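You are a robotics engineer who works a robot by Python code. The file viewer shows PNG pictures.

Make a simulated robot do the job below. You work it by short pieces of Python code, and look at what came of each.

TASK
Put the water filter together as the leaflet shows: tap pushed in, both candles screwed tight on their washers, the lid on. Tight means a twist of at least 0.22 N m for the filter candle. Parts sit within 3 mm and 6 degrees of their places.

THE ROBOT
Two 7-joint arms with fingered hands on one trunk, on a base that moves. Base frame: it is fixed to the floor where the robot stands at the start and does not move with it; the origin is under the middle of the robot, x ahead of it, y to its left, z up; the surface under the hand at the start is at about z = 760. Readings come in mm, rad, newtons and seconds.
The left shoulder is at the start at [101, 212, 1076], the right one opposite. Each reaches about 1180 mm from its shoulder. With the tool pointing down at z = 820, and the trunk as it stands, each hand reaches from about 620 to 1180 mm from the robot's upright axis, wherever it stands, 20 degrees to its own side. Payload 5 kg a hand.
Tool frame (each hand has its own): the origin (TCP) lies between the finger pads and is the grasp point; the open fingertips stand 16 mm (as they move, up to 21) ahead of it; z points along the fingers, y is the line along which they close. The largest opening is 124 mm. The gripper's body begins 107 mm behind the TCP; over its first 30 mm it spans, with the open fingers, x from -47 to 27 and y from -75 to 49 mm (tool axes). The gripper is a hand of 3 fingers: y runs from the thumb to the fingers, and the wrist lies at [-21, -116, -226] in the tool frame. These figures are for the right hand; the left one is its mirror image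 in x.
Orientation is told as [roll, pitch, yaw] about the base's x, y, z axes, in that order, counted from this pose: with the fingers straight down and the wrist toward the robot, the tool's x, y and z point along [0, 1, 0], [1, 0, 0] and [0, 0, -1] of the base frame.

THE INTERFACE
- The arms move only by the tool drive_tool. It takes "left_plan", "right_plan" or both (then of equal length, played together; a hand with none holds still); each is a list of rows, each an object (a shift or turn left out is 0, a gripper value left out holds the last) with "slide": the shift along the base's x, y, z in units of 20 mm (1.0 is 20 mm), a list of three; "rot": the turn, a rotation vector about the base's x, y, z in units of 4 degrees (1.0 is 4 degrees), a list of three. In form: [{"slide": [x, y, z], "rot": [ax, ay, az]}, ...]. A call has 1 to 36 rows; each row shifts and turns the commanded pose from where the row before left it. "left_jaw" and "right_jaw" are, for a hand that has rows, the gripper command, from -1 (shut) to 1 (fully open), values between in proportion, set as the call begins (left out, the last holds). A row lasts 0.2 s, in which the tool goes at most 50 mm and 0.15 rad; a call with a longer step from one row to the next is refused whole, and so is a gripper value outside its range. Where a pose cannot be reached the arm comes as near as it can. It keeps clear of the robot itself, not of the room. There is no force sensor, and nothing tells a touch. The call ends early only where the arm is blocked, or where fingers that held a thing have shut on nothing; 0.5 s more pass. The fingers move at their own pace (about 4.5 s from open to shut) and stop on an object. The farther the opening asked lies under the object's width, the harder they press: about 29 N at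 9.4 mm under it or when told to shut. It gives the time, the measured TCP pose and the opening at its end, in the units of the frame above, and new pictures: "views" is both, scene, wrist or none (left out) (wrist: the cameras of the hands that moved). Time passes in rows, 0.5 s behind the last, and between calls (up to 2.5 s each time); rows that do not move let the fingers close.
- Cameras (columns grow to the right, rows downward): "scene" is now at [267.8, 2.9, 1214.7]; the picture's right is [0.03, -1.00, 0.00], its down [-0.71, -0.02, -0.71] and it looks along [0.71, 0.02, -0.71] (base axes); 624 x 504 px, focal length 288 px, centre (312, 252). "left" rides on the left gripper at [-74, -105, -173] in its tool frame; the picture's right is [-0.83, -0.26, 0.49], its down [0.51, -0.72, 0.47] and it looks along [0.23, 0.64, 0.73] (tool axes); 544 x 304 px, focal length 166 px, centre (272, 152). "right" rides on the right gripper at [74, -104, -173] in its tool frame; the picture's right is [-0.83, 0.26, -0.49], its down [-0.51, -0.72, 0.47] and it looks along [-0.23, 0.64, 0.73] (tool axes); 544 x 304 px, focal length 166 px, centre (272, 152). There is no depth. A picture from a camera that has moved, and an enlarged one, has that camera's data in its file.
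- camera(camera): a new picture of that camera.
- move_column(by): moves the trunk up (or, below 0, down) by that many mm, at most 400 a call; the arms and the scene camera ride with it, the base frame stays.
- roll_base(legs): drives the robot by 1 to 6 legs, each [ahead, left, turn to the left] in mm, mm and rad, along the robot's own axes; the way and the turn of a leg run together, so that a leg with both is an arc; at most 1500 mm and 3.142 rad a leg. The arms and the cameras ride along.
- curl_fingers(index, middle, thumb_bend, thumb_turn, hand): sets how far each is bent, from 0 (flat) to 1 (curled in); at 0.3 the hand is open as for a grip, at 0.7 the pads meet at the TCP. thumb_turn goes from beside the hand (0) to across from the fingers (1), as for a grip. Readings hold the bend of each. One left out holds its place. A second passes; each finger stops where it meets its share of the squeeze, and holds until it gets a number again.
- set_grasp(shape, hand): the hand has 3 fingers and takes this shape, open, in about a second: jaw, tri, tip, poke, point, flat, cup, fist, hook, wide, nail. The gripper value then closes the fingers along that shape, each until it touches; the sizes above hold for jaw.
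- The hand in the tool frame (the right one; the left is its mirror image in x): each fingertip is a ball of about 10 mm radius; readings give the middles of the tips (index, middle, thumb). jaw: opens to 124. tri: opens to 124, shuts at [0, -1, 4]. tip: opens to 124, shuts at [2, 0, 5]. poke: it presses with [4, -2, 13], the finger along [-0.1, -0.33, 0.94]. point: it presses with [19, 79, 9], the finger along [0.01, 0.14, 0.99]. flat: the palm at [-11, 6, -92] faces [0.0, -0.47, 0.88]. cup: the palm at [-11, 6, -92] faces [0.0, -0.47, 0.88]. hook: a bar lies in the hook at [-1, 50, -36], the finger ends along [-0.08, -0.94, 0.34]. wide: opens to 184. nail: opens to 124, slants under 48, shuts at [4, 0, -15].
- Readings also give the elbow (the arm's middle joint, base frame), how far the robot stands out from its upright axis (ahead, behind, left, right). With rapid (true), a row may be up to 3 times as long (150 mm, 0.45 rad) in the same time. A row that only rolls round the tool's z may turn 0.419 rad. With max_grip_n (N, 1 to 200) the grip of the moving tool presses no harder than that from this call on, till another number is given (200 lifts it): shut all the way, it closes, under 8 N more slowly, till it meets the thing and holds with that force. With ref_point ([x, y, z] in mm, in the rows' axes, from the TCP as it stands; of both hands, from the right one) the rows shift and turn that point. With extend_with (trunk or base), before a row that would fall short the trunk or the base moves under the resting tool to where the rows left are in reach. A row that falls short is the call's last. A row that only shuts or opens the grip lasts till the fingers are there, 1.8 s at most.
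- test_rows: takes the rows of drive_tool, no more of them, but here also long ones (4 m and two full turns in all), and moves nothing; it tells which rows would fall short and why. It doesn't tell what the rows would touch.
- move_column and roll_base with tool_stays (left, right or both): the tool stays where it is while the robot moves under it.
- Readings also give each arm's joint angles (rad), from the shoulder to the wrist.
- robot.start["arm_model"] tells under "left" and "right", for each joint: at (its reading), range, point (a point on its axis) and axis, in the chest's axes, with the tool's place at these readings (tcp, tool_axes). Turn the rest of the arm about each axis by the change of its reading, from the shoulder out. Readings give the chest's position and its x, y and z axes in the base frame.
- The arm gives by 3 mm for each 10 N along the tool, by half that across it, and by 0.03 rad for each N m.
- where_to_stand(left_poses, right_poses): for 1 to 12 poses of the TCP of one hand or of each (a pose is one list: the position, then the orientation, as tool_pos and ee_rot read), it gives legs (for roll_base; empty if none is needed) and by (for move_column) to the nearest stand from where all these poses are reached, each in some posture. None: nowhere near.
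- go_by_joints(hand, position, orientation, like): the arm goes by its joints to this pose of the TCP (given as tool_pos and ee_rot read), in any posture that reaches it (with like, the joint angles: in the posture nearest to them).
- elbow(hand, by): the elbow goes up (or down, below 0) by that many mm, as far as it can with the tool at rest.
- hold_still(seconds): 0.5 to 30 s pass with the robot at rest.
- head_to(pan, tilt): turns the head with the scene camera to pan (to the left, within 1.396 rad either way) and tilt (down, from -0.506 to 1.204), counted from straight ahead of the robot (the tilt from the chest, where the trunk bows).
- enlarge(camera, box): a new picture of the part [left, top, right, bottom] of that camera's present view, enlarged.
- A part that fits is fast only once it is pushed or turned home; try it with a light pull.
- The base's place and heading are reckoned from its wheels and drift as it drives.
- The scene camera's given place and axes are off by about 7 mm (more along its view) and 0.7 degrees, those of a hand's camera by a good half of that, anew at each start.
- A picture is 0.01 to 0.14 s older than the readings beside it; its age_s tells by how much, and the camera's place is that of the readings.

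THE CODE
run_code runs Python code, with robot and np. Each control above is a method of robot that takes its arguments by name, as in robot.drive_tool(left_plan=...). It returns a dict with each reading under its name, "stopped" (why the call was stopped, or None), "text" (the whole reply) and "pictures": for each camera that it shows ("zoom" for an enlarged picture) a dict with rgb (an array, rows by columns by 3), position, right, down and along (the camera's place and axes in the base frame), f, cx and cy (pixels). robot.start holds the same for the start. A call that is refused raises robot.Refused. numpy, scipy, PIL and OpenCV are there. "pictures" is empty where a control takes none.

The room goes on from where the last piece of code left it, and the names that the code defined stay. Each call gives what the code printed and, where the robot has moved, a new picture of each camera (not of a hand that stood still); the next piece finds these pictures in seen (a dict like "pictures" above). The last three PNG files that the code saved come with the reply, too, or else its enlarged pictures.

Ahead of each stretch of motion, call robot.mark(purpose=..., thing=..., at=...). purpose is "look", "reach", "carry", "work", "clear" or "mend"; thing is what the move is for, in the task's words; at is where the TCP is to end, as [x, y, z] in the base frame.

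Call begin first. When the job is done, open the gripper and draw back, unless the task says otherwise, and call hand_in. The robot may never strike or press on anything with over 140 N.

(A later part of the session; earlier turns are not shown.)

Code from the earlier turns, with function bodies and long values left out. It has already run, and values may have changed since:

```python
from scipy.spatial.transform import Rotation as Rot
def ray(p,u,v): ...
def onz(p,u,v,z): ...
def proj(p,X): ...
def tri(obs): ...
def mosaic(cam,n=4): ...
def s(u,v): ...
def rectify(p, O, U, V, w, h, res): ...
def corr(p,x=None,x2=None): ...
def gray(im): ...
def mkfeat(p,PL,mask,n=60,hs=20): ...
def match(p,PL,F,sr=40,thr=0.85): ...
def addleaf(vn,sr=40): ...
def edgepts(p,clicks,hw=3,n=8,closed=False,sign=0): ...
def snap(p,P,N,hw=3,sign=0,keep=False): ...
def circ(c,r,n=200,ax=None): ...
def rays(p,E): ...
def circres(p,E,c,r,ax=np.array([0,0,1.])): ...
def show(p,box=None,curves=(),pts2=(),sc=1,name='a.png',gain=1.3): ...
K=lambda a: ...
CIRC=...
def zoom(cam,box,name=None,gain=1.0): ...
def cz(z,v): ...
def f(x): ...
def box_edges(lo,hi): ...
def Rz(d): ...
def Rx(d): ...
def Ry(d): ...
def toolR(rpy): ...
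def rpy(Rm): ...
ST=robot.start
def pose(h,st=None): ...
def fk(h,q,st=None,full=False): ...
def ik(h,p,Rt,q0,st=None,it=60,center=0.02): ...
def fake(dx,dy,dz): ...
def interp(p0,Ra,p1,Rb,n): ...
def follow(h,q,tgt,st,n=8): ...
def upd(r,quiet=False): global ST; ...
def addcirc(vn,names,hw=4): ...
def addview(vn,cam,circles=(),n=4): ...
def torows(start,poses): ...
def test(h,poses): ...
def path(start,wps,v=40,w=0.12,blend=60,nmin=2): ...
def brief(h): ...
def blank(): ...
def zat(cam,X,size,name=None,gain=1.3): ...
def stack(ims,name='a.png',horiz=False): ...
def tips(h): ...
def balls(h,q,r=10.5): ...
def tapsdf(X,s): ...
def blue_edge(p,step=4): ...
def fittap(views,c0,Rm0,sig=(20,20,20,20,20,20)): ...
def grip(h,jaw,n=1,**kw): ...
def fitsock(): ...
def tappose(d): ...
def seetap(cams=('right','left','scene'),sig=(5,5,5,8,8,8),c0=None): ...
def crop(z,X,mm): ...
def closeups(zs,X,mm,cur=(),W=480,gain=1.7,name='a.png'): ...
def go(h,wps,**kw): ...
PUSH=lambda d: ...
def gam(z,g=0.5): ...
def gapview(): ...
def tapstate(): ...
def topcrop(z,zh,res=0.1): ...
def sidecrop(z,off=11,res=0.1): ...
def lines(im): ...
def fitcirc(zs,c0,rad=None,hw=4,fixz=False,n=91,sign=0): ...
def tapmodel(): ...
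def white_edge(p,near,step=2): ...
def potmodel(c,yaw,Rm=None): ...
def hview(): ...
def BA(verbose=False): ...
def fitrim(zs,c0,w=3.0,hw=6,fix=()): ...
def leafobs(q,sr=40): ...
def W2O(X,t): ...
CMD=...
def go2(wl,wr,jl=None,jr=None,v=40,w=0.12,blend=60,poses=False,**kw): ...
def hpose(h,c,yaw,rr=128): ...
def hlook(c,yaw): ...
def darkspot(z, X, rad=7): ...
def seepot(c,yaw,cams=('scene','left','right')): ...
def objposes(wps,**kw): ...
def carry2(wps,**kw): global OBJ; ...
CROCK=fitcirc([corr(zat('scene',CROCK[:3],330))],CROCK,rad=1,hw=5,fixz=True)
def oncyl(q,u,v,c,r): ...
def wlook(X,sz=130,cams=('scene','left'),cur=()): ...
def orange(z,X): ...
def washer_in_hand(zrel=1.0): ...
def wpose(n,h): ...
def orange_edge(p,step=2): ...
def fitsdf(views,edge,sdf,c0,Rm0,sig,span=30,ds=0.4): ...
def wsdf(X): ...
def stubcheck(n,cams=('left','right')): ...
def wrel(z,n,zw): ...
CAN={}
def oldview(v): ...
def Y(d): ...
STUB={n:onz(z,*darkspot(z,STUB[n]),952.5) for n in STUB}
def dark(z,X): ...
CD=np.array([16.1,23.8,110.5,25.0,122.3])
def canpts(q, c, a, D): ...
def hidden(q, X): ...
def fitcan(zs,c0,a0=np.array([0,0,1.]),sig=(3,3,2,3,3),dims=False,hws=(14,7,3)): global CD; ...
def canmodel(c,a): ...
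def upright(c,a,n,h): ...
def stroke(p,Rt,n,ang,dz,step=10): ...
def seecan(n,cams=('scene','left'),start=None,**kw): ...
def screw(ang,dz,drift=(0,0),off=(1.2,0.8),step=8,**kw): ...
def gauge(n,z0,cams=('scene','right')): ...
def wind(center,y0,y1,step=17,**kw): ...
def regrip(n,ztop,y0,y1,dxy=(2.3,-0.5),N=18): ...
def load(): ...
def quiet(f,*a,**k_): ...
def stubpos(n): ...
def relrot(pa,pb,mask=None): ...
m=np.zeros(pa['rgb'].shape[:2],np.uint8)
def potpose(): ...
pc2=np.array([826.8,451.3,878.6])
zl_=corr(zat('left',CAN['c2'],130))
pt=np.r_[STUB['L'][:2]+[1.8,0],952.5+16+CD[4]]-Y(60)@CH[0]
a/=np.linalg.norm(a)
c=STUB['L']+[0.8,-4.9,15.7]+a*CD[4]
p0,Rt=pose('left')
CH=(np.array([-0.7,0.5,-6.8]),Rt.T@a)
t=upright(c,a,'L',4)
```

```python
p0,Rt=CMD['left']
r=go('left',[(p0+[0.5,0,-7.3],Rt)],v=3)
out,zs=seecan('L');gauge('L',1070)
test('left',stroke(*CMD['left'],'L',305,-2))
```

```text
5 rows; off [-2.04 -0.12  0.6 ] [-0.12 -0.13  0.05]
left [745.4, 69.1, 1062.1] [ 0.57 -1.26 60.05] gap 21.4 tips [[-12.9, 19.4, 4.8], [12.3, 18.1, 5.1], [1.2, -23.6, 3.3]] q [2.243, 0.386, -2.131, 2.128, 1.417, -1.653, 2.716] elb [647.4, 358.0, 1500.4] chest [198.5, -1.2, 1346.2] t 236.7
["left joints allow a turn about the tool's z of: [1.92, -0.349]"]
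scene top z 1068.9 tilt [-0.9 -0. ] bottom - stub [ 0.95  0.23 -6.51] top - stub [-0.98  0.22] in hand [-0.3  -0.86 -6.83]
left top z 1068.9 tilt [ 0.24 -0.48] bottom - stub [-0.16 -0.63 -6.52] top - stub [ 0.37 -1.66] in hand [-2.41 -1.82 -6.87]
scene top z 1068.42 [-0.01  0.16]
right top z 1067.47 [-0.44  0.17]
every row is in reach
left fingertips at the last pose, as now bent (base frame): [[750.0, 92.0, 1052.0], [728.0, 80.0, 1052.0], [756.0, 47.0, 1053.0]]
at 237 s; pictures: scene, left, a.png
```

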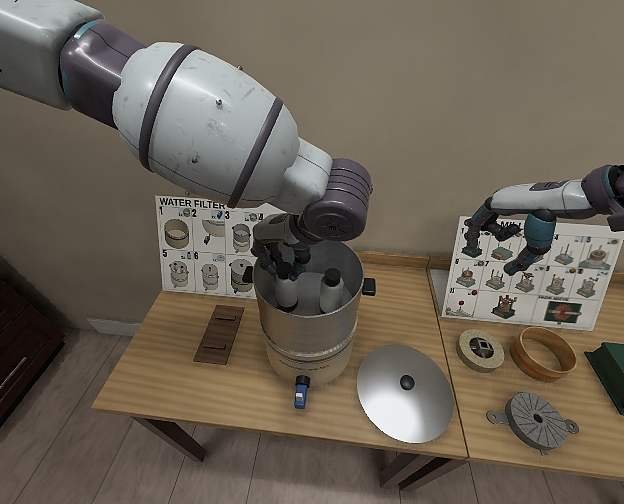

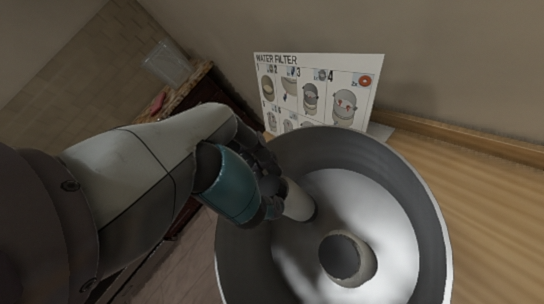

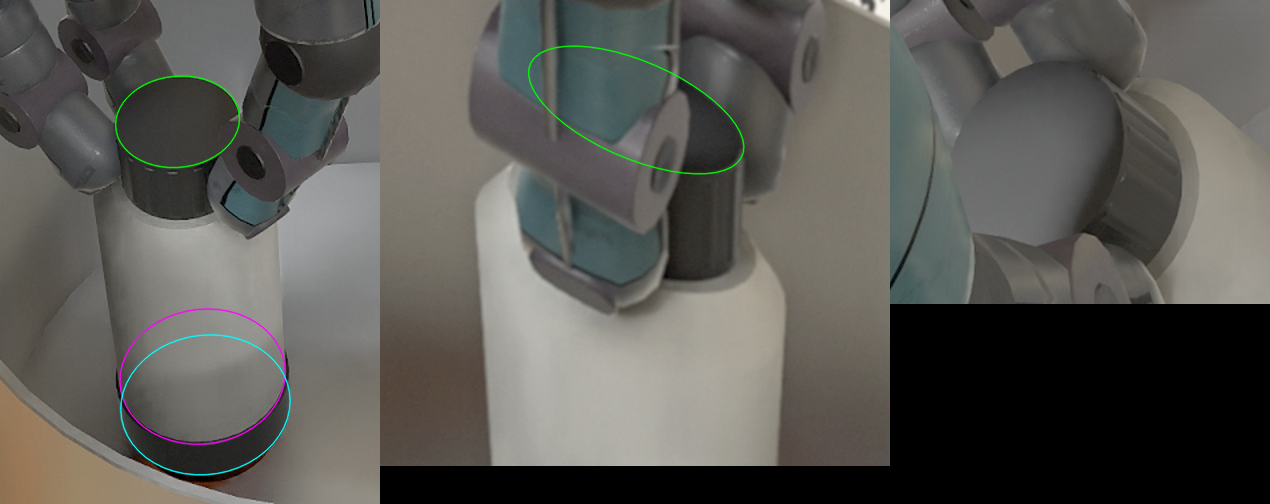

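```python
robot.mark(purpose='work',thing='filter candle',at=list(CMD['left'][0]-[0,0,2.4]))
r=screw(305,-2.4,(0.6,0),off=(-1,-0.5),step=9)
def other():
    c1,_=fitcan([gam(corr(zat('scene',STUB['R']+[0,0,55],170)),.65)],np.r_[STUB['R'][:2],1062.5],sig=(4,4,.02,.02,.02));return c1[:2]-STUB['R'][:2]
gauge('L',1067);print(load(),'other candle moved',other())
```

```text
36 rows; off [-1.74 -1.31  0.4 ] [-0.    0.18  0.23]
left [745.8, 67.0, 1059.5] [  0.92  -1.38 115.22] gap 21.5 tips [[-12.1, 19.8, 5.2], [12.7, 17.7, 5.0], [0.4, -24.6, 2.6]] q [2.089, 0.368, -1.997, 1.822, 1.899, -1.841, -2.908] elb [667.8, 349.2, 1440.7] chest [197.1, -0.0, 1344.7] t 244.2
["left joints allow a turn about the tool's z of: [0.175, -2.967]"]
scene top z 1066.91 [0.02 0.16]
right top z 1066.19 [-0.4   0.14]
(0.23, -0.1) other candle moved [-0.29  0.42]
at 244 s; pictures: scene, left, a.png
```

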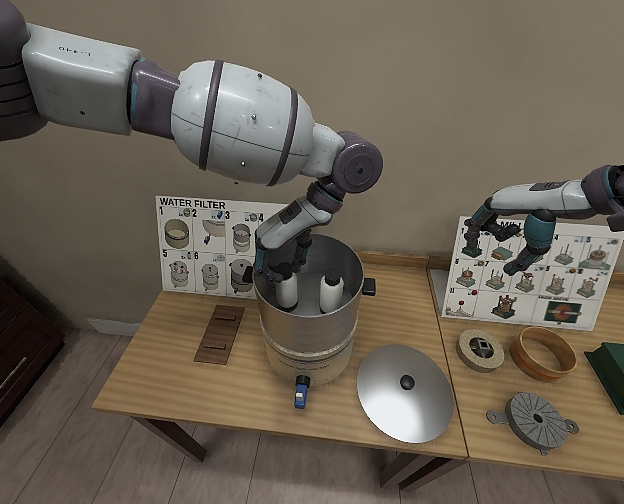

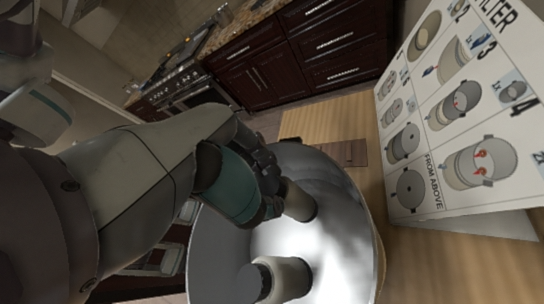

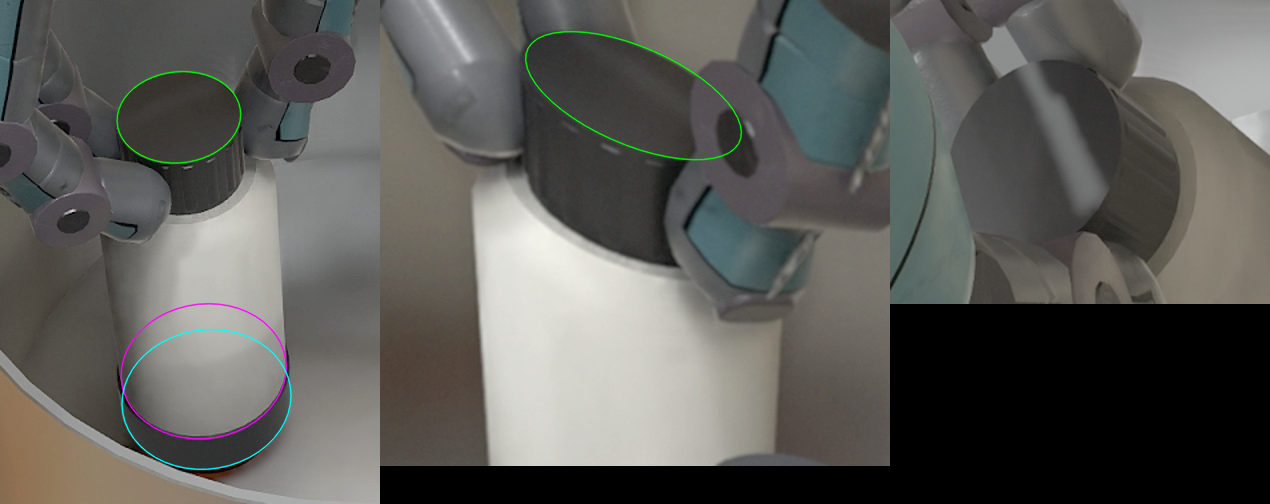

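```python
quiet(regrip,'L',1067.5,-245,60,dxy=(1.6,0.6));print(load(),pose('left')[0]-CMD['left'][0])
r=screw(305,-2.6,(0,0),off=(0,0),step=10)
gauge('L',1065);print(load(),'other candle moved',other())
```

```text
(0.1, -0.6) [-0.59  0.38 -2.  ]
33 rows; off [-2.29  0.28 -2.3 ] [ 0.36  0.73 -0.35]
left [745.5, 68.7, 1055.9] [  0.52  -0.63 114.65] gap 24.4 tips [[-12.3, 19.6, 5.6], [11.6, 21.3, 3.4], [0.7, -24.7, 2.8]] q [2.087, 0.375, -1.998, 1.834, 1.881, -1.831, -2.904] elb [669.2, 351.1, 1440.1] chest [199.3, -1.0, 1346.0] t 260.0
["left joints allow a turn about the tool's z of: [0.175, -2.967]"]
scene top z 1064.71 [-0.06  0.65]
right top z 1063.13 [-0.3   0.08]
(-0.35, -1.1) other candle moved [-0.94  1.11]
at 260 s; pictures: scene, left, a.png
```

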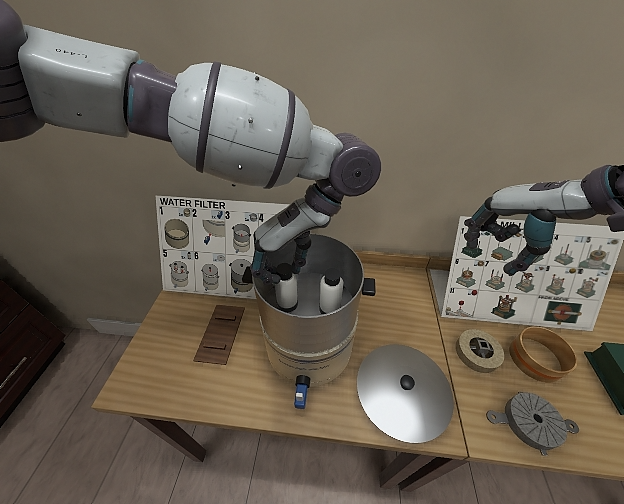

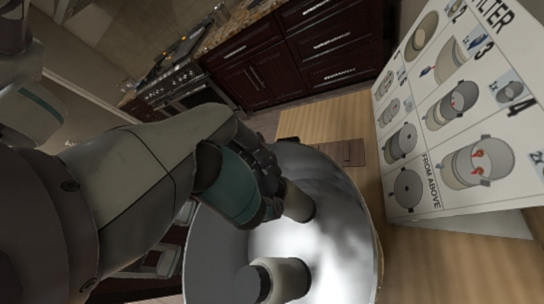

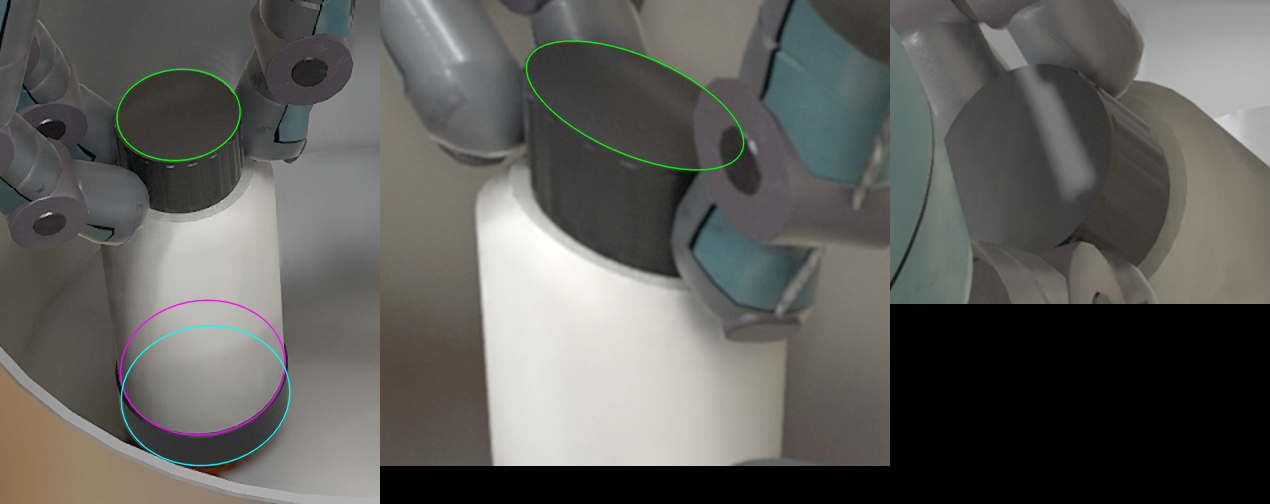

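```python
quiet(regrip,'L',1065.2,-245,60,dxy=(1.4,-0.2));print(load(),pose('left')[0]-CMD['left'][0])
r=screw(305,-2.6,(0,0),off=(0,0),step=10)
gauge('L',1063);print(load(),'other candle moved',other())
```

```text
(0.05, 1.2) [-1.09  0.98 -2.4 ]
33 rows; off [-2.49  0.78 -1.2 ] [0.46 0.91 0.17]
left [745.1, 68.4, 1054.7] [  0.63  -0.8  115.16] gap 24.0 tips [[-12.2, 18.6, 5.0], [12.4, 23.3, 4.7], [0.3, -23.6, 3.1]] q [2.039, 0.387, -1.953, 1.827, 1.857, -1.869, -2.89] elb [670.1, 358.3, 1419.9] chest [197.7, -1.1, 1348.5] t 275.1
["left joints allow a turn about the tool's z of: [0.175, -2.967]"]
scene top z 1063.29 [-0.02  0.55]
right top z 1061.69 [-0.34  0.09]
(0.17, -0.2) other candle moved [-0.94  0.98]
at 275 s; pictures: scene, a.png
```

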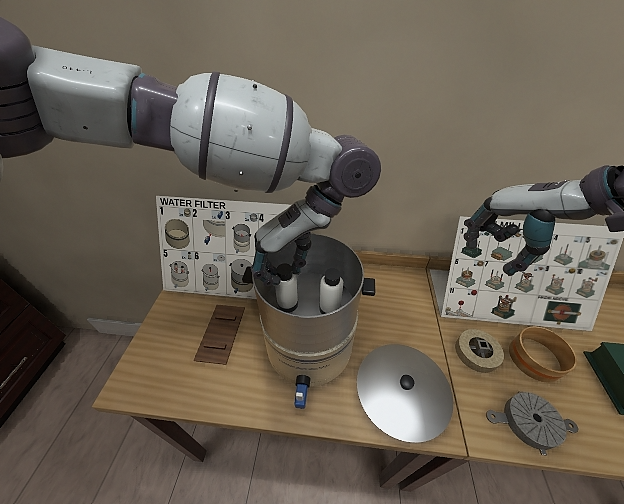

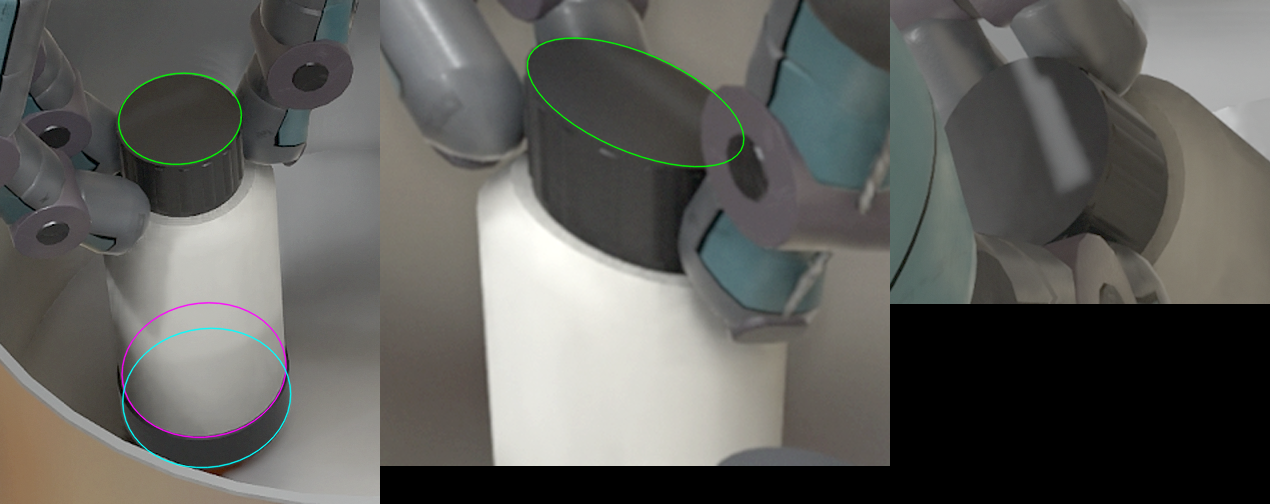

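```python
quiet(regrip,'L',1063.6,-245,60,dxy=(1.4,-0.5));yaw=60;print(load(),pose('left')[0]-CMD['left'][0])
for ang in (130,40,30,30,25,25,25):
    r=quiet(screw,ang,-ang/360*2.5,off=(0,0),step=10);yaw-=ang
    g=quiet(gauge,'L',1062.3);sp=other();print(yaw,r['stopped'],'load',load(),ST['left_fingertips'],'top',np.array(g),'other',sp)
    if r['stopped'] or load()[0]>0.6 or load()[1]>3 or abs(sp[0]+.9)>1.5: break
```

```text
(-0.35, 0.0) [-1.89 -1.12 -2.5 ]
-70 None load (-0.24, 1.5) [[-11.7, 20.2, 4.1], [13.0, 24.2, 5.0], [-0.8, -22.5, 4.3]] top [1063.57 1061.52] other [-0.74  0.78]
-110 None load (-0.29, 2.1) [[-11.7, 20.2, 4.1], [13.4, 24.3, 4.0], [-1.2, -22.7, 2.7]] top [1062.62 1060.01] other [-0.81  0.71]
-140 None load (0.6, 4.5) [[-11.3, 19.4, 4.5], [13.4, 24.3, 4.0], [-3.5, -23.1, 2.8]] top [1063.73 1061.77] other [-0.72  0.57]
at 290 s; pictures: scene, left, a.png
```

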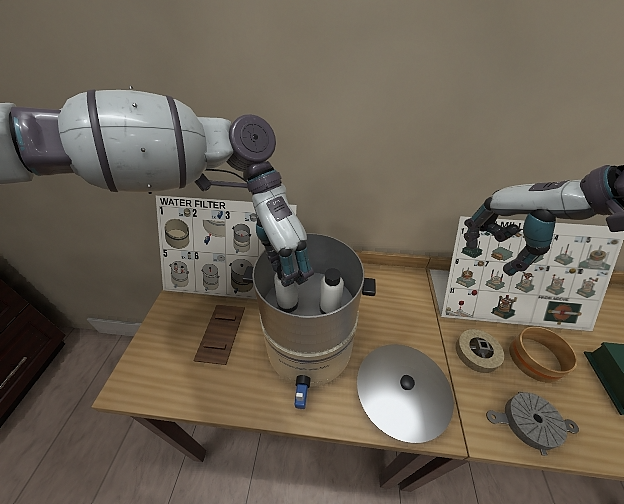

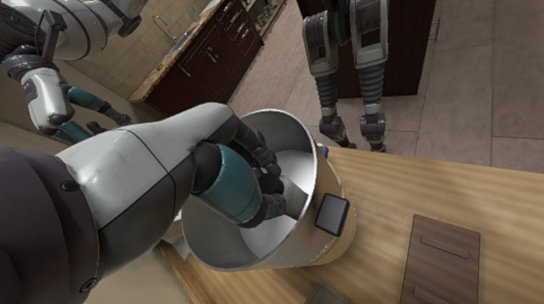

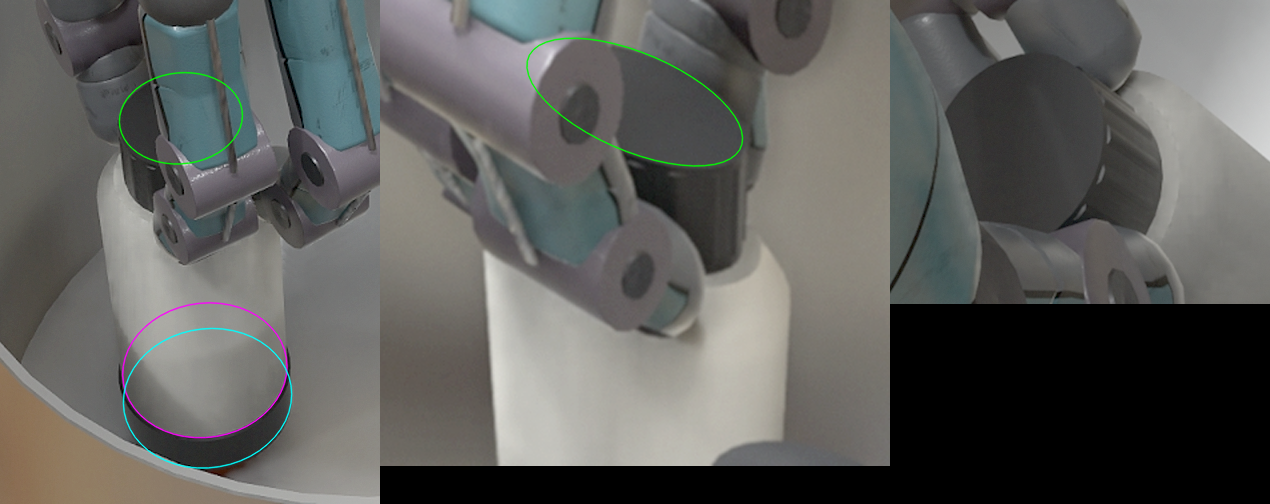

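```python
r=screw(15,0,off=(0,0),step=5);yaw-=15
g=quiet(gauge,'L',1062.5);print(yaw,'load',load(),'top',np.array(g),'other',other())
```

```text
5 rows; off [-1.39  0.98 -2.31] [-0.82  0.12  0.71]
left [746.2, 68.3, 1053.2] [   0.69   -0.46 -154.3 ] gap 26.3 tips [[-11.3, 19.4, 4.5], [13.1, 22.7, 4.1], [-2.6, -23.0, 4.3]] q [1.922, 0.642, -1.819, 1.726, 2.269, -1.426, -1.738] elb [624.7, 466.3, 1368.6] chest [200.1, -0.2, 1347.1] t 291.1
["left joints allow a turn about the tool's z of: [1.745, -1.571]"]
-155 load (0.71, 3.5) top [1065.09 1060.79] other [-0.99 -0.18]
at 291 s; pictures: scene, left, a.png
```

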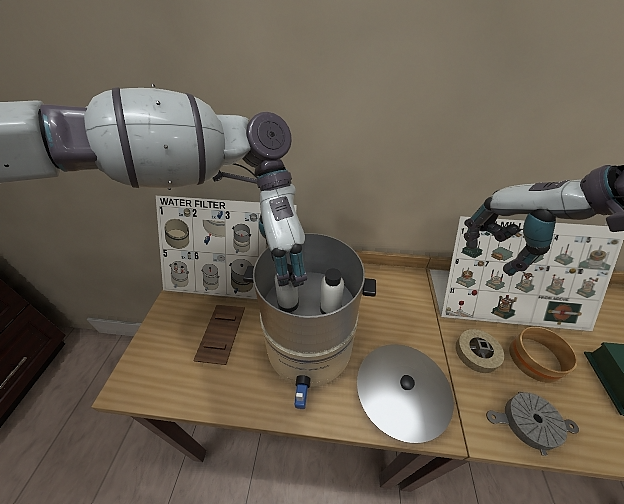

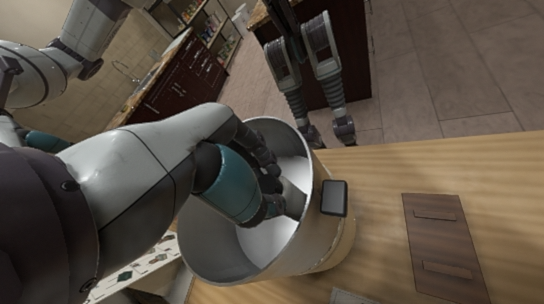

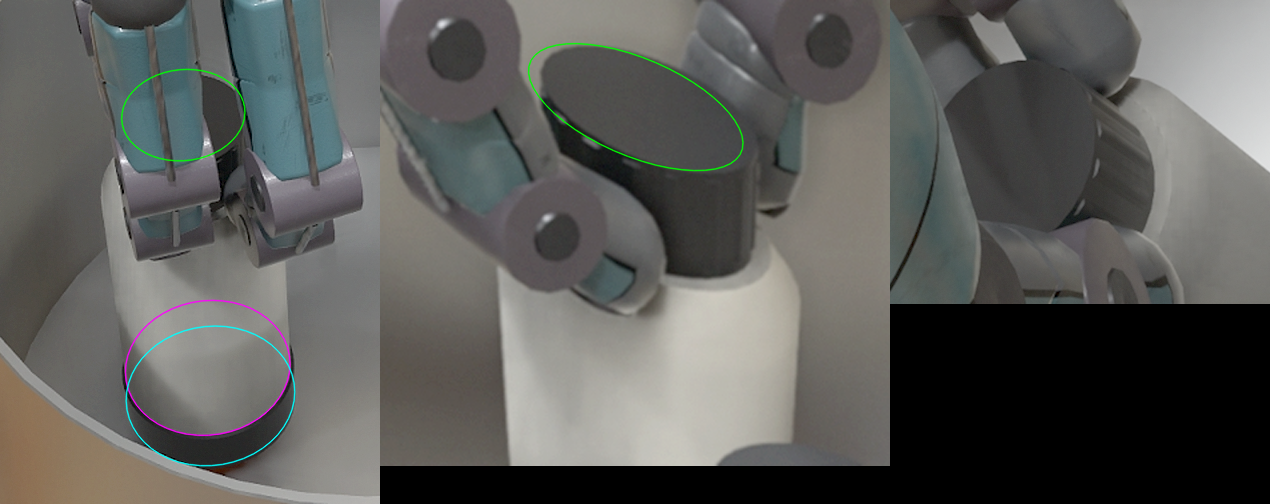

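```python
pa=zoom('left',[170,0,400,100]);pl_=pose('left')
robot.mark(purpose='clear',thing='filter candle',at=list(CMD['left'][0]+[0,0,70]))
r=grip('left',-0.2)
pb=zoom('left',[170,0,400,100])
print('camera',relrot(pa,pb,m),'reading',np.degrees(Rot.from_matrix(pose('left')[1]@pl_[1].T).as_rotvec()),load())
LID=CIRC['lid'].copy()
zs=[corr(zat(k_,LID[:3],300)) for k_ in ('scene','right')];print(LID,fitcirc(zs,LID,hw=5))
zk=[corr(zat(k_,LID[:3]+[0,0,15],90)) for k_ in ('scene','right')]+[oldview('s0'),oldview('r2')]
closeups([gam(z,.6) for z in zk],LID[:3]+[0,0,15],65,[circ(LID[:3]+[0,0,23],14.5),circ(LID[:3]+[0,0,3],10)],W=400,gain=1.1)
```

```text
left [745.3, 67.0, 1052.8] [   0.17   -0.23 -155.04] gap 50.5 tips [[-12.2, 34.6, 4.7], [12.4, 35.6, 4.8], [0.6, -36.3, 3.1]] q [1.922, 0.634, -1.82, 1.724, 2.264, -1.433, -1.735] elb [625.3, 461.8, 1367.4] chest [199.9, -0.7, 1347.1] t 292.6
["left joints allow a turn about the tool's z of: [1.745, -1.571]"]
camera (array([ 0.61, -0.04, -0.58]), 180, np.float64(0.00040803460719340823)) reading [ 0.56  0.01 -0.75] (-0.04, -0.5)
[ 624.06 -218.39  771.94  115.04] [ 625.27 -219.1   770.11  115.17]
at 293 s; pictures: scene, left, a.png
```

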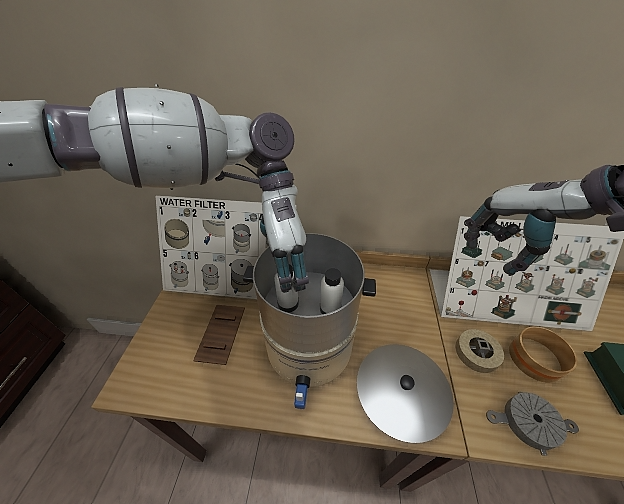

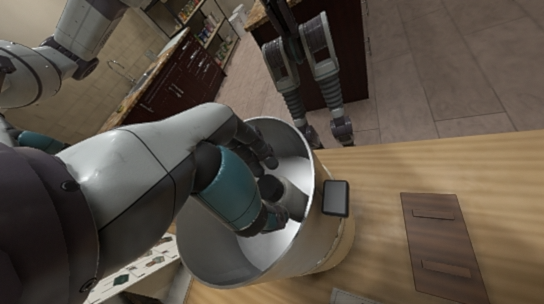

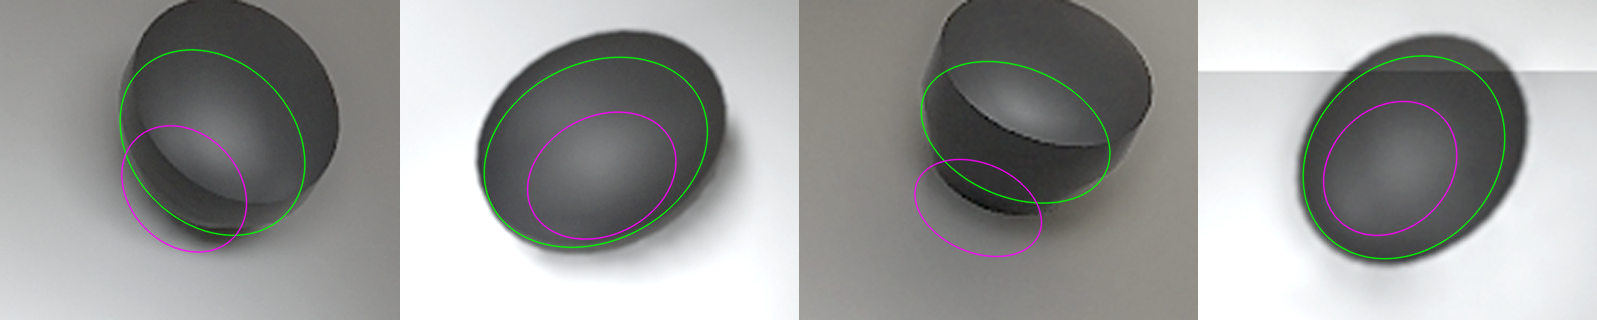

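```python
KN=fitcirc(zk,[624.5,-218.7,808,15.8],hw=6);print(KN)
p0=CMD['left'][0]
robot.mark(purpose='reach',thing='lid',at=list(KN[:3]-[0,0,4]))
upd(robot.set_grasp(shape='tri',hand='right'),True)
pk=KN[:3]+[0,0,-4]
wl=[(p0+[0,0,70],Y(yaw)),(np.array([760,350,1150.]),Y(-45))];wr=[(pk+[10,-25,170],Y(35)),(pk+[0,0,32],Y(35))]
print(robot.test_rows(left_plan=torows(CMD['left'],wl+wl[-1:]*4),right_plan=torows(CMD['right'],wr+[(pk,Y(35)),(pk+[0,-10,50],Y(35)),(np.array([690,-290,1140.]),Y(35)),(np.array([742,18,1135.]),Y(35))]))['text'])
r=go2(wl,wr,jr=-0.05,v=36,w=0.14,blend=50)
zs=[corr(zat(k_,KN[:3],140)) for k_ in ('scene','right')]
print([fitcirc([z],KN,rad=1,hw=8,fixz=True) for z in zs])
closeups([gam(z,.6) for z in zs+zk[2:3]],KN[:3],100,[circ(KN[:3],KN[3]),circ(KN[:3]-[0,0,7],KN[3]),circ(KN[:3]-[0,0,22],11)],W=450,gain=1.1)
```

```text
[ 625.18 -219.15  809.43   15.95]
every row is in reach
left fingertips at the last pose, as now bent (base frame): [[774.0, 317.0, 1142.0], [791.0, 334.0, 1142.0], [733.0, 375.0, 1144.0]]
right fingertips at the last pose, as now bent (base frame): [[791.0, 66.0, 1130.0], [806.0, 47.0, 1130.0], [683.0, -23.0, 1133.0]]
18 rows; off [-0.1 -0.6 -1.5] [-0.36  0.04 -0.04]
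left [759.9, 349.4, 1148.5] [ -0.29  -0.23 -45.03] gap 50.7 tips [[-12.2, 34.6, 4.7], [12.2, 34.2, 5.7], [0.6, -36.3, 3.1]] q [2.243, 1.443, -1.932, 2.079, 1.752, -0.939, -0.19] elb [315.0, 681.9, 1361.4] chest [198.6, -1.8, 1344.9] t 297.6
18 rows; off [ 1.52 -1.65 -0.23] [ 0.51 -0.13 -0.22]
right [626.7, -220.8, 837.2] [ 0.34 -0.4  34.78] gap 59.0 tips [[12.1, 39.6, 4.1], [-12.3, 38.7, 4.7], [0.0, -39.4, 3.4]] q [0.845, 1.272, -1.25, 2.313, 0.513, -0.744, 0.7] elb [316.7, -661.4, 1200.8] chest [198.6, -1.8, 1344.9] t 297.6
["left joints allow a turn about the tool's z of: [2.967, -2.793]", "right joints allow a turn about the tool's z of: [1.571, -4.189]"]
[array([ 625.25, -218.99,  809.43,   15.95]), array([ 625.54, -220.27,  809.43,   15.95])]
at 298 s; pictures: scene, right, left, a.png
```

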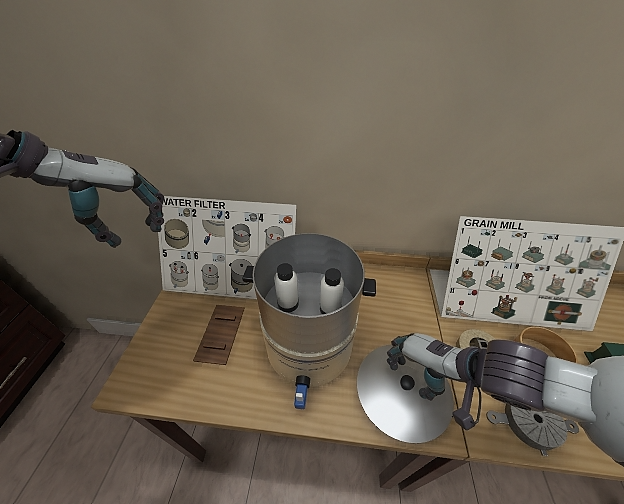

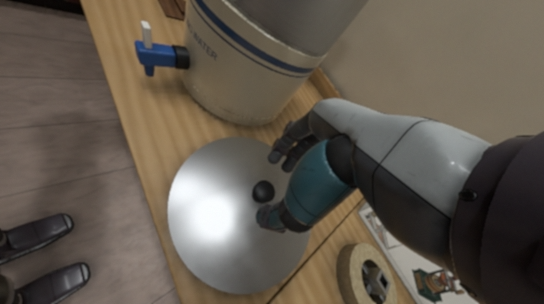

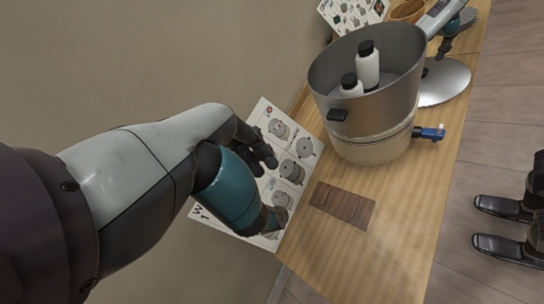

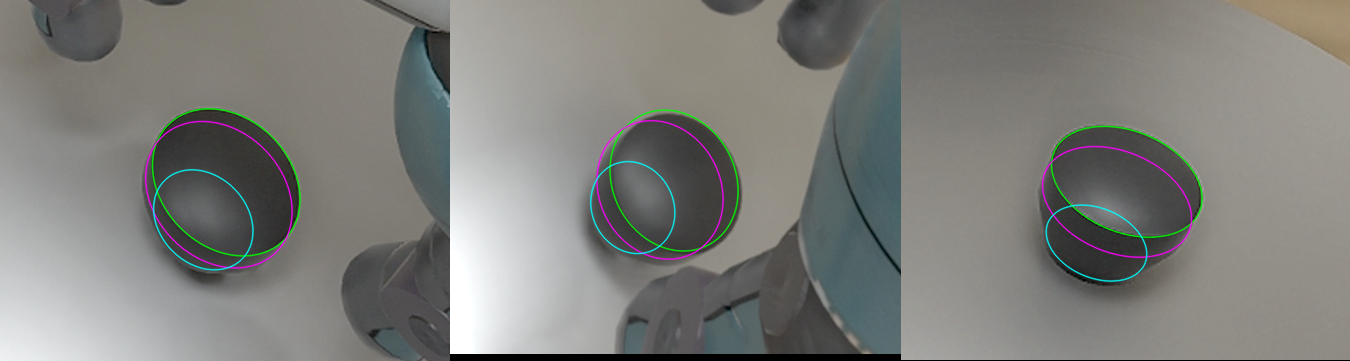

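```python
def sil_center(z,c,r,zs_,hw=6):
    # sideways offset and radius of an upright cylinder from its two outlines
    o=z['position'][:2]-c[:2];d=np.linalg.norm(o);e1=o/d;e2=np.array([-e1[1],e1[0]]);al=np.arccos(r/d);res=[]
    for s_ in (-1,1):
        n=np.cos(al)*e1+s_*np.sin(al)*e2;X=np.array([np.r_[c[:2]+r*n,h] for h in zs_]);uv=proj(z,X);t=proj(z,X+[0,0,.1])-uv;N=np.stack([t[:,1],-t[:,0]],1);N/=np.linalg.norm(N,axis=1)[:,None]
        g=((proj(z,X+np.r_[n,0])-uv)*N).sum(1);E,ok=snap(z,uv,N,hw,keep=True);res.append(np.median((((E-uv)*N).sum(1)/g)[ok]))
    return e2*(res[1]-res[0])/2/np.sin(al),r+(res[0]+res[1])/2
ML=mosaic('left',8) if False else None
zL=corr(zat('left',[740,18,985],560));zS=corr(zat('scene',[735,18,985],380))
zLr=corr(zat('left',[740,18,1066],330));zSr=corr(zat('scene',[740,18,1066],280))
cc=np.array([742.5,18,1066.5,112.8])
for hw in (10,6): cc,e=fitrim([zLr,zSr],cc,hw=hw,fix=(4,))
print('pot rim',cc,e)
zLc=corr(zat('left',[740,50,925],300));zSc=corr(zat('scene',[700,18,925],290))
ck=fitcirc([zLc,zSc],CROCK,rad=1,hw=5);print('crock',ck,CROCK)
tops={}
for n in STUB:
    zz=[gam(corr(zat(k_,STUB[n]+[0,0,75],170)),.65) for k_ in ('scene','left')]
    tops[n]=fitcirc(zz,np.r_[STUB[n][:2]+([2,0] if n=='L' else [-1,0]),1062.5,15.8],rad=1,hw=10,n=41,sign=1)[:3]
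print(tops,(tops['L']+tops['R'])/2,np.degrees(np.arctan2(*(tops['L']-tops['R'])[1::-1])))
cur=[circ(ck[:3],ck[3]),circ(np.r_[cc[:2],933.5],112.8)]
stack([show(zLc,None,[],sc=1.8,name=None,gain=1.1),show(zSc,None,[],sc=1.1,name=None,gain=1.1)],horiz=True)
stack([show(zLc,None,cur,sc=1.8,name=None,gain=1.1),show(zSc,None,cur,sc=1.1,name=None,gain=1.1)],'b.png',horiz=True)
```

```text
pot rim [ 741.63   17.71 1068.19  112.75    3.  ] 0.6586393834535142
crock [737.38  17.86 931.69 115.75] [738.15  17.88 930.14 115.75]
{'L': array([ 747.6 ,   67.34, 1062.07]), 'R': array([ 736.08,  -32.02, 1062.25])} [ 741.84   17.66 1062.16] 83.38488668784922
at 298 s; pictures: a.png, b.png
```

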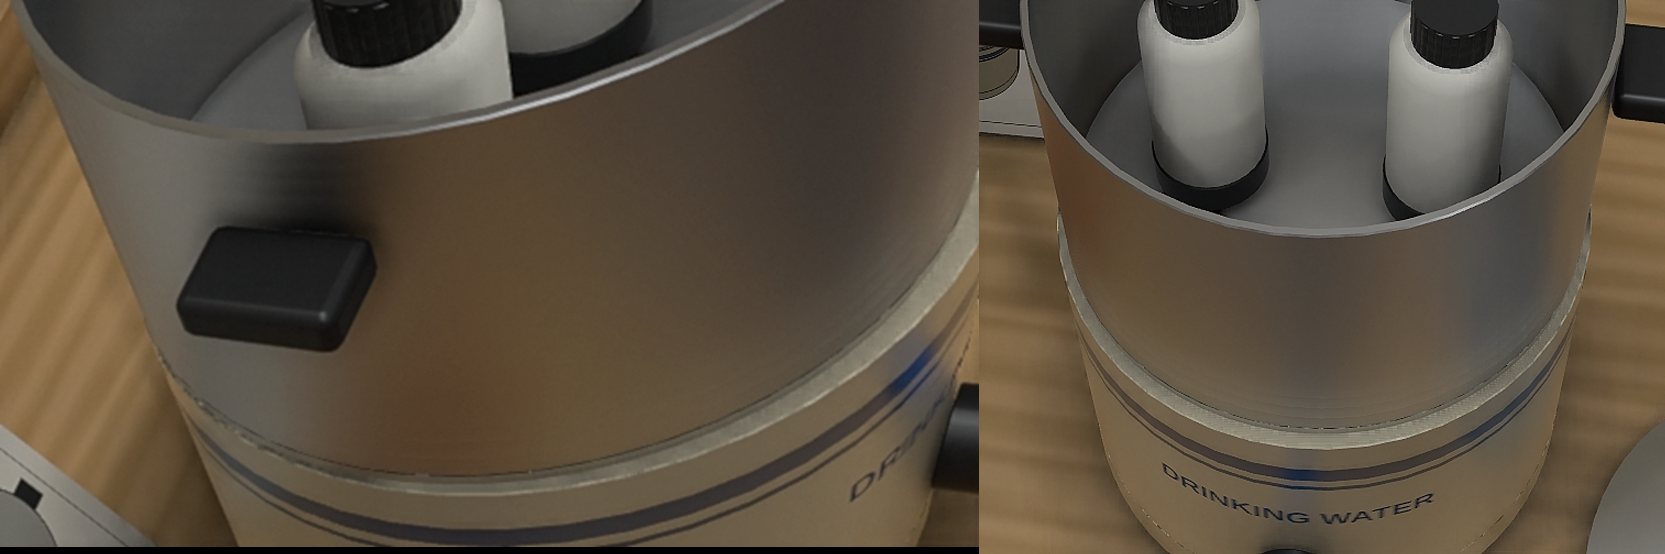

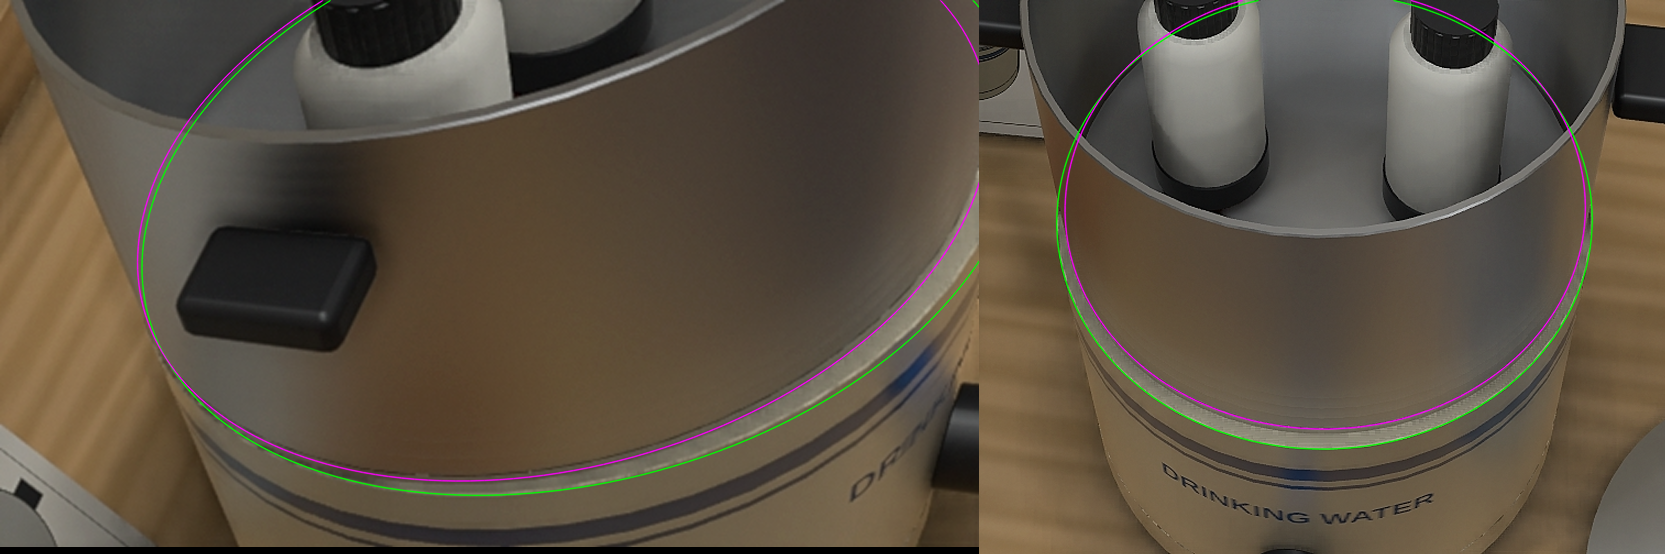

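```python
def candles():
    out={}
    for n in tops:
        z=gam(corr(zat('scene',tops[n]-[0,0,20],150)),.65)
        out[n]=fitcirc([z],np.r_[TOP0[n][:2] if 'TOP0' in globals() else tops[n][:2],1062.2,15.8],rad=1,fixz=True,hw=16,n=61,sign=1)[:3]
        out[n]=fitcirc([z],np.r_[out[n],15.8],rad=1,fixz=True,hw=6,n=61,sign=1)[:3]
    print(out,'middle',(out['L']+out['R'])[:2]/2,'yaw',np.degrees(np.arctan2(*(out['L']-out['R'])[1::-1])));return out
TOP0=candles()
PC=np.array([741.7,17.7,1067]);ph,Rh=hpose('left',PC,83.4,129);ph=ph+[0.5,0.7,1.3]
robot.mark(purpose='mend',thing='upper pot',at=list(ph))
upd(robot.set_grasp(shape='tip',hand='left'),True)
r=go('left',[(ph+[6,55,12],Rh),(ph,Rh)],jaw=-0.05,v=22,blend=25)
hlook_cur=potmodel(PC,83.4);zs=wlook(ph,150,cur=hlook_cur)
```

```text
{'L': array([ 747.32,   67.5 , 1062.2 ]), 'R': array([ 736.12,  -32.  , 1062.2 ])} middle [741.72  17.75] yaw 83.57815728007394
13 rows; off [-2.22 -0.97 -2.9 ] [-0.1  -0.33 -0.22]
left [756.3, 145.4, 1030.4] [-0.06 -0.34 -6.82] gap 59.7 tips [[0.1, 39.8, 4.4], [13.1, -3.5, -57.5], [0.0, -41.0, 3.5]] q [2.016, 0.977, -2.0, 2.325, 0.771, -1.148, 1.471] elb [514.6, 584.7, 1376.6] chest [198.7, -1.9, 1344.9] t 301.6
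["left joints allow a turn about the tool's z of: [4.189, -1.571]"]
at 302 s; pictures: scene, left, a.png
```

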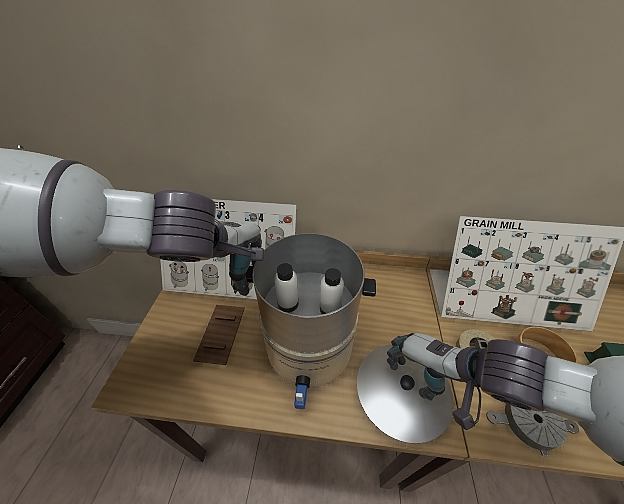

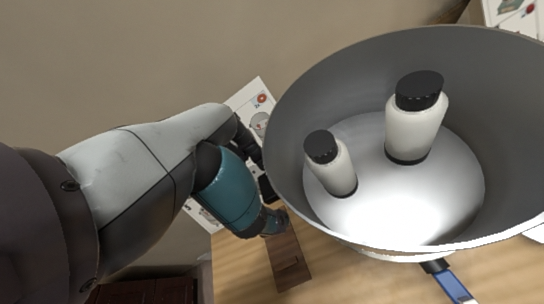

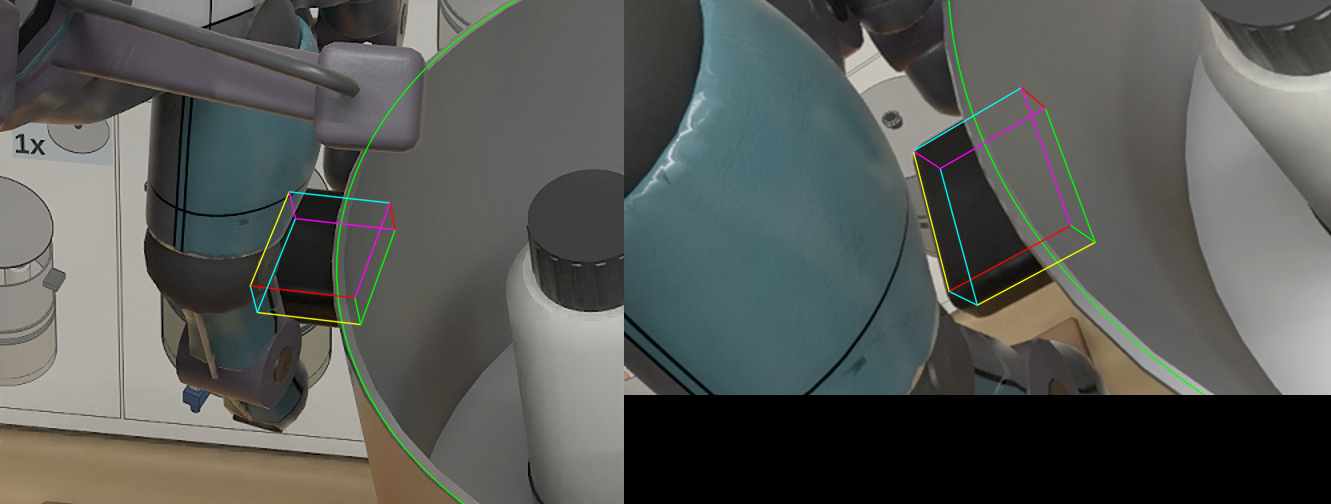

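```python
r=grip('left',-1,n=2,max_grip_n=15)
T_=candles()
p0,Rt=CMD['left']
r=go('left',[(p0+[-7.2,0.7,0.5],Rz(1.7)@Rt)],v=3)
TOP0={'L':TOP0['L']+[-4.5,0,0],'R':TOP0['R']+[-1.5,0,0]}
T_=candles();blank()
```

```text
left [756.5, 145.8, 1030.1] [-0.17 -0.34 -6.7 ] gap 36.2 tips [[-0.6, 25.7, 5.2], [12.8, -4.9, -66.9], [-0.3, -29.5, 3.1]] q [2.016, 0.977, -2.0, 2.323, 0.773, -1.147, 1.471] elb [514.9, 588.0, 1378.9] chest [198.8, -1.7, 1344.9] t 303.7
["left joints allow a turn about the tool's z of: [4.189, -1.571]"]
{'L': array([ 747.3 ,   67.45, 1062.2 ]), 'R': array([ 736.02,  -31.97, 1062.2 ])} middle [741.66  17.74] yaw 83.52860433364786
5 rows; off [ 1.48 -0.47 -3.2 ] [-0.24 -0.09 -0.08]
left [752.8, 146.6, 1030.6] [-0.23 -0.11 -4.98] gap 35.4 tips [[-1.3, 27.1, 5.8], [12.8, -2.6, -70.7], [-0.1, -27.9, 2.9]] q [2.028, 0.976, -2.012, 2.339, 0.768, -1.171, 1.513] elb [516.0, 586.2, 1378.8] chest [200.2, -1.8, 1346.4] t 304.9
["left joints allow a turn about the tool's z of: [4.189, -1.571]"]
{'L': array([ 744.9 ,   68.27, 1062.2 ]), 'R': array([ 735.52,  -31.31, 1062.2 ])} middle [740.21  18.48] yaw 84.61823832484092
at 305 s; pictures: scene, left, a.png
```

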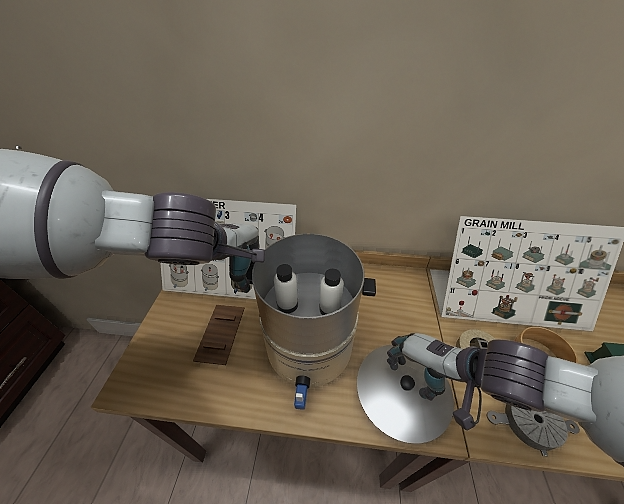

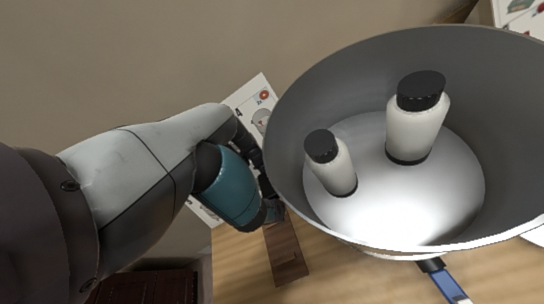

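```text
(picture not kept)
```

```python
p0,Rt=CMD['left']
r=go('left',[(p0+[-5.2,-0.6,0],Rz(0.8)@Rt)],v=3)
TOP0={'L':T_['L']+[-3,0,0],'R':T_['R']+[-1,0,0]}
T_=candles()
zSc=corr(zat('scene',[700,18,925],290));print('crock',fitcirc([zSc],CROCK,rad=1,hw=5,fixz=True))
show(zSc,None,[],sc=1.3,gain=1.1);
```

```text
4 rows; off [ 0.58  1.13 -3.8 ] [-0.25 -0.33 -0.2 ]
left [746.7, 147.6, 1030.0] [-0.23 -0.34 -4.3 ] gap 35.2 tips [[-0.3, 26.4, 5.2], [12.8, -2.6, -70.7], [-0.1, -27.9, 2.9]] q [2.025, 0.977, -2.011, 2.354, 0.759, -1.19, 1.532] elb [516.4, 585.4, 1380.3] chest [200.2, -1.6, 1346.4] t 305.8
["left joints allow a turn about the tool's z of: [4.189, -1.571]"]
{'L': array([ 741.44,   68.17, 1062.2 ]), 'R': array([ 734.42,  -31.62, 1062.2 ])} middle [737.93  18.28] yaw 85.97768989172617
crock [738.07  17.75 930.14 115.75]
at 306 s; pictures: scene, left, a.png
```

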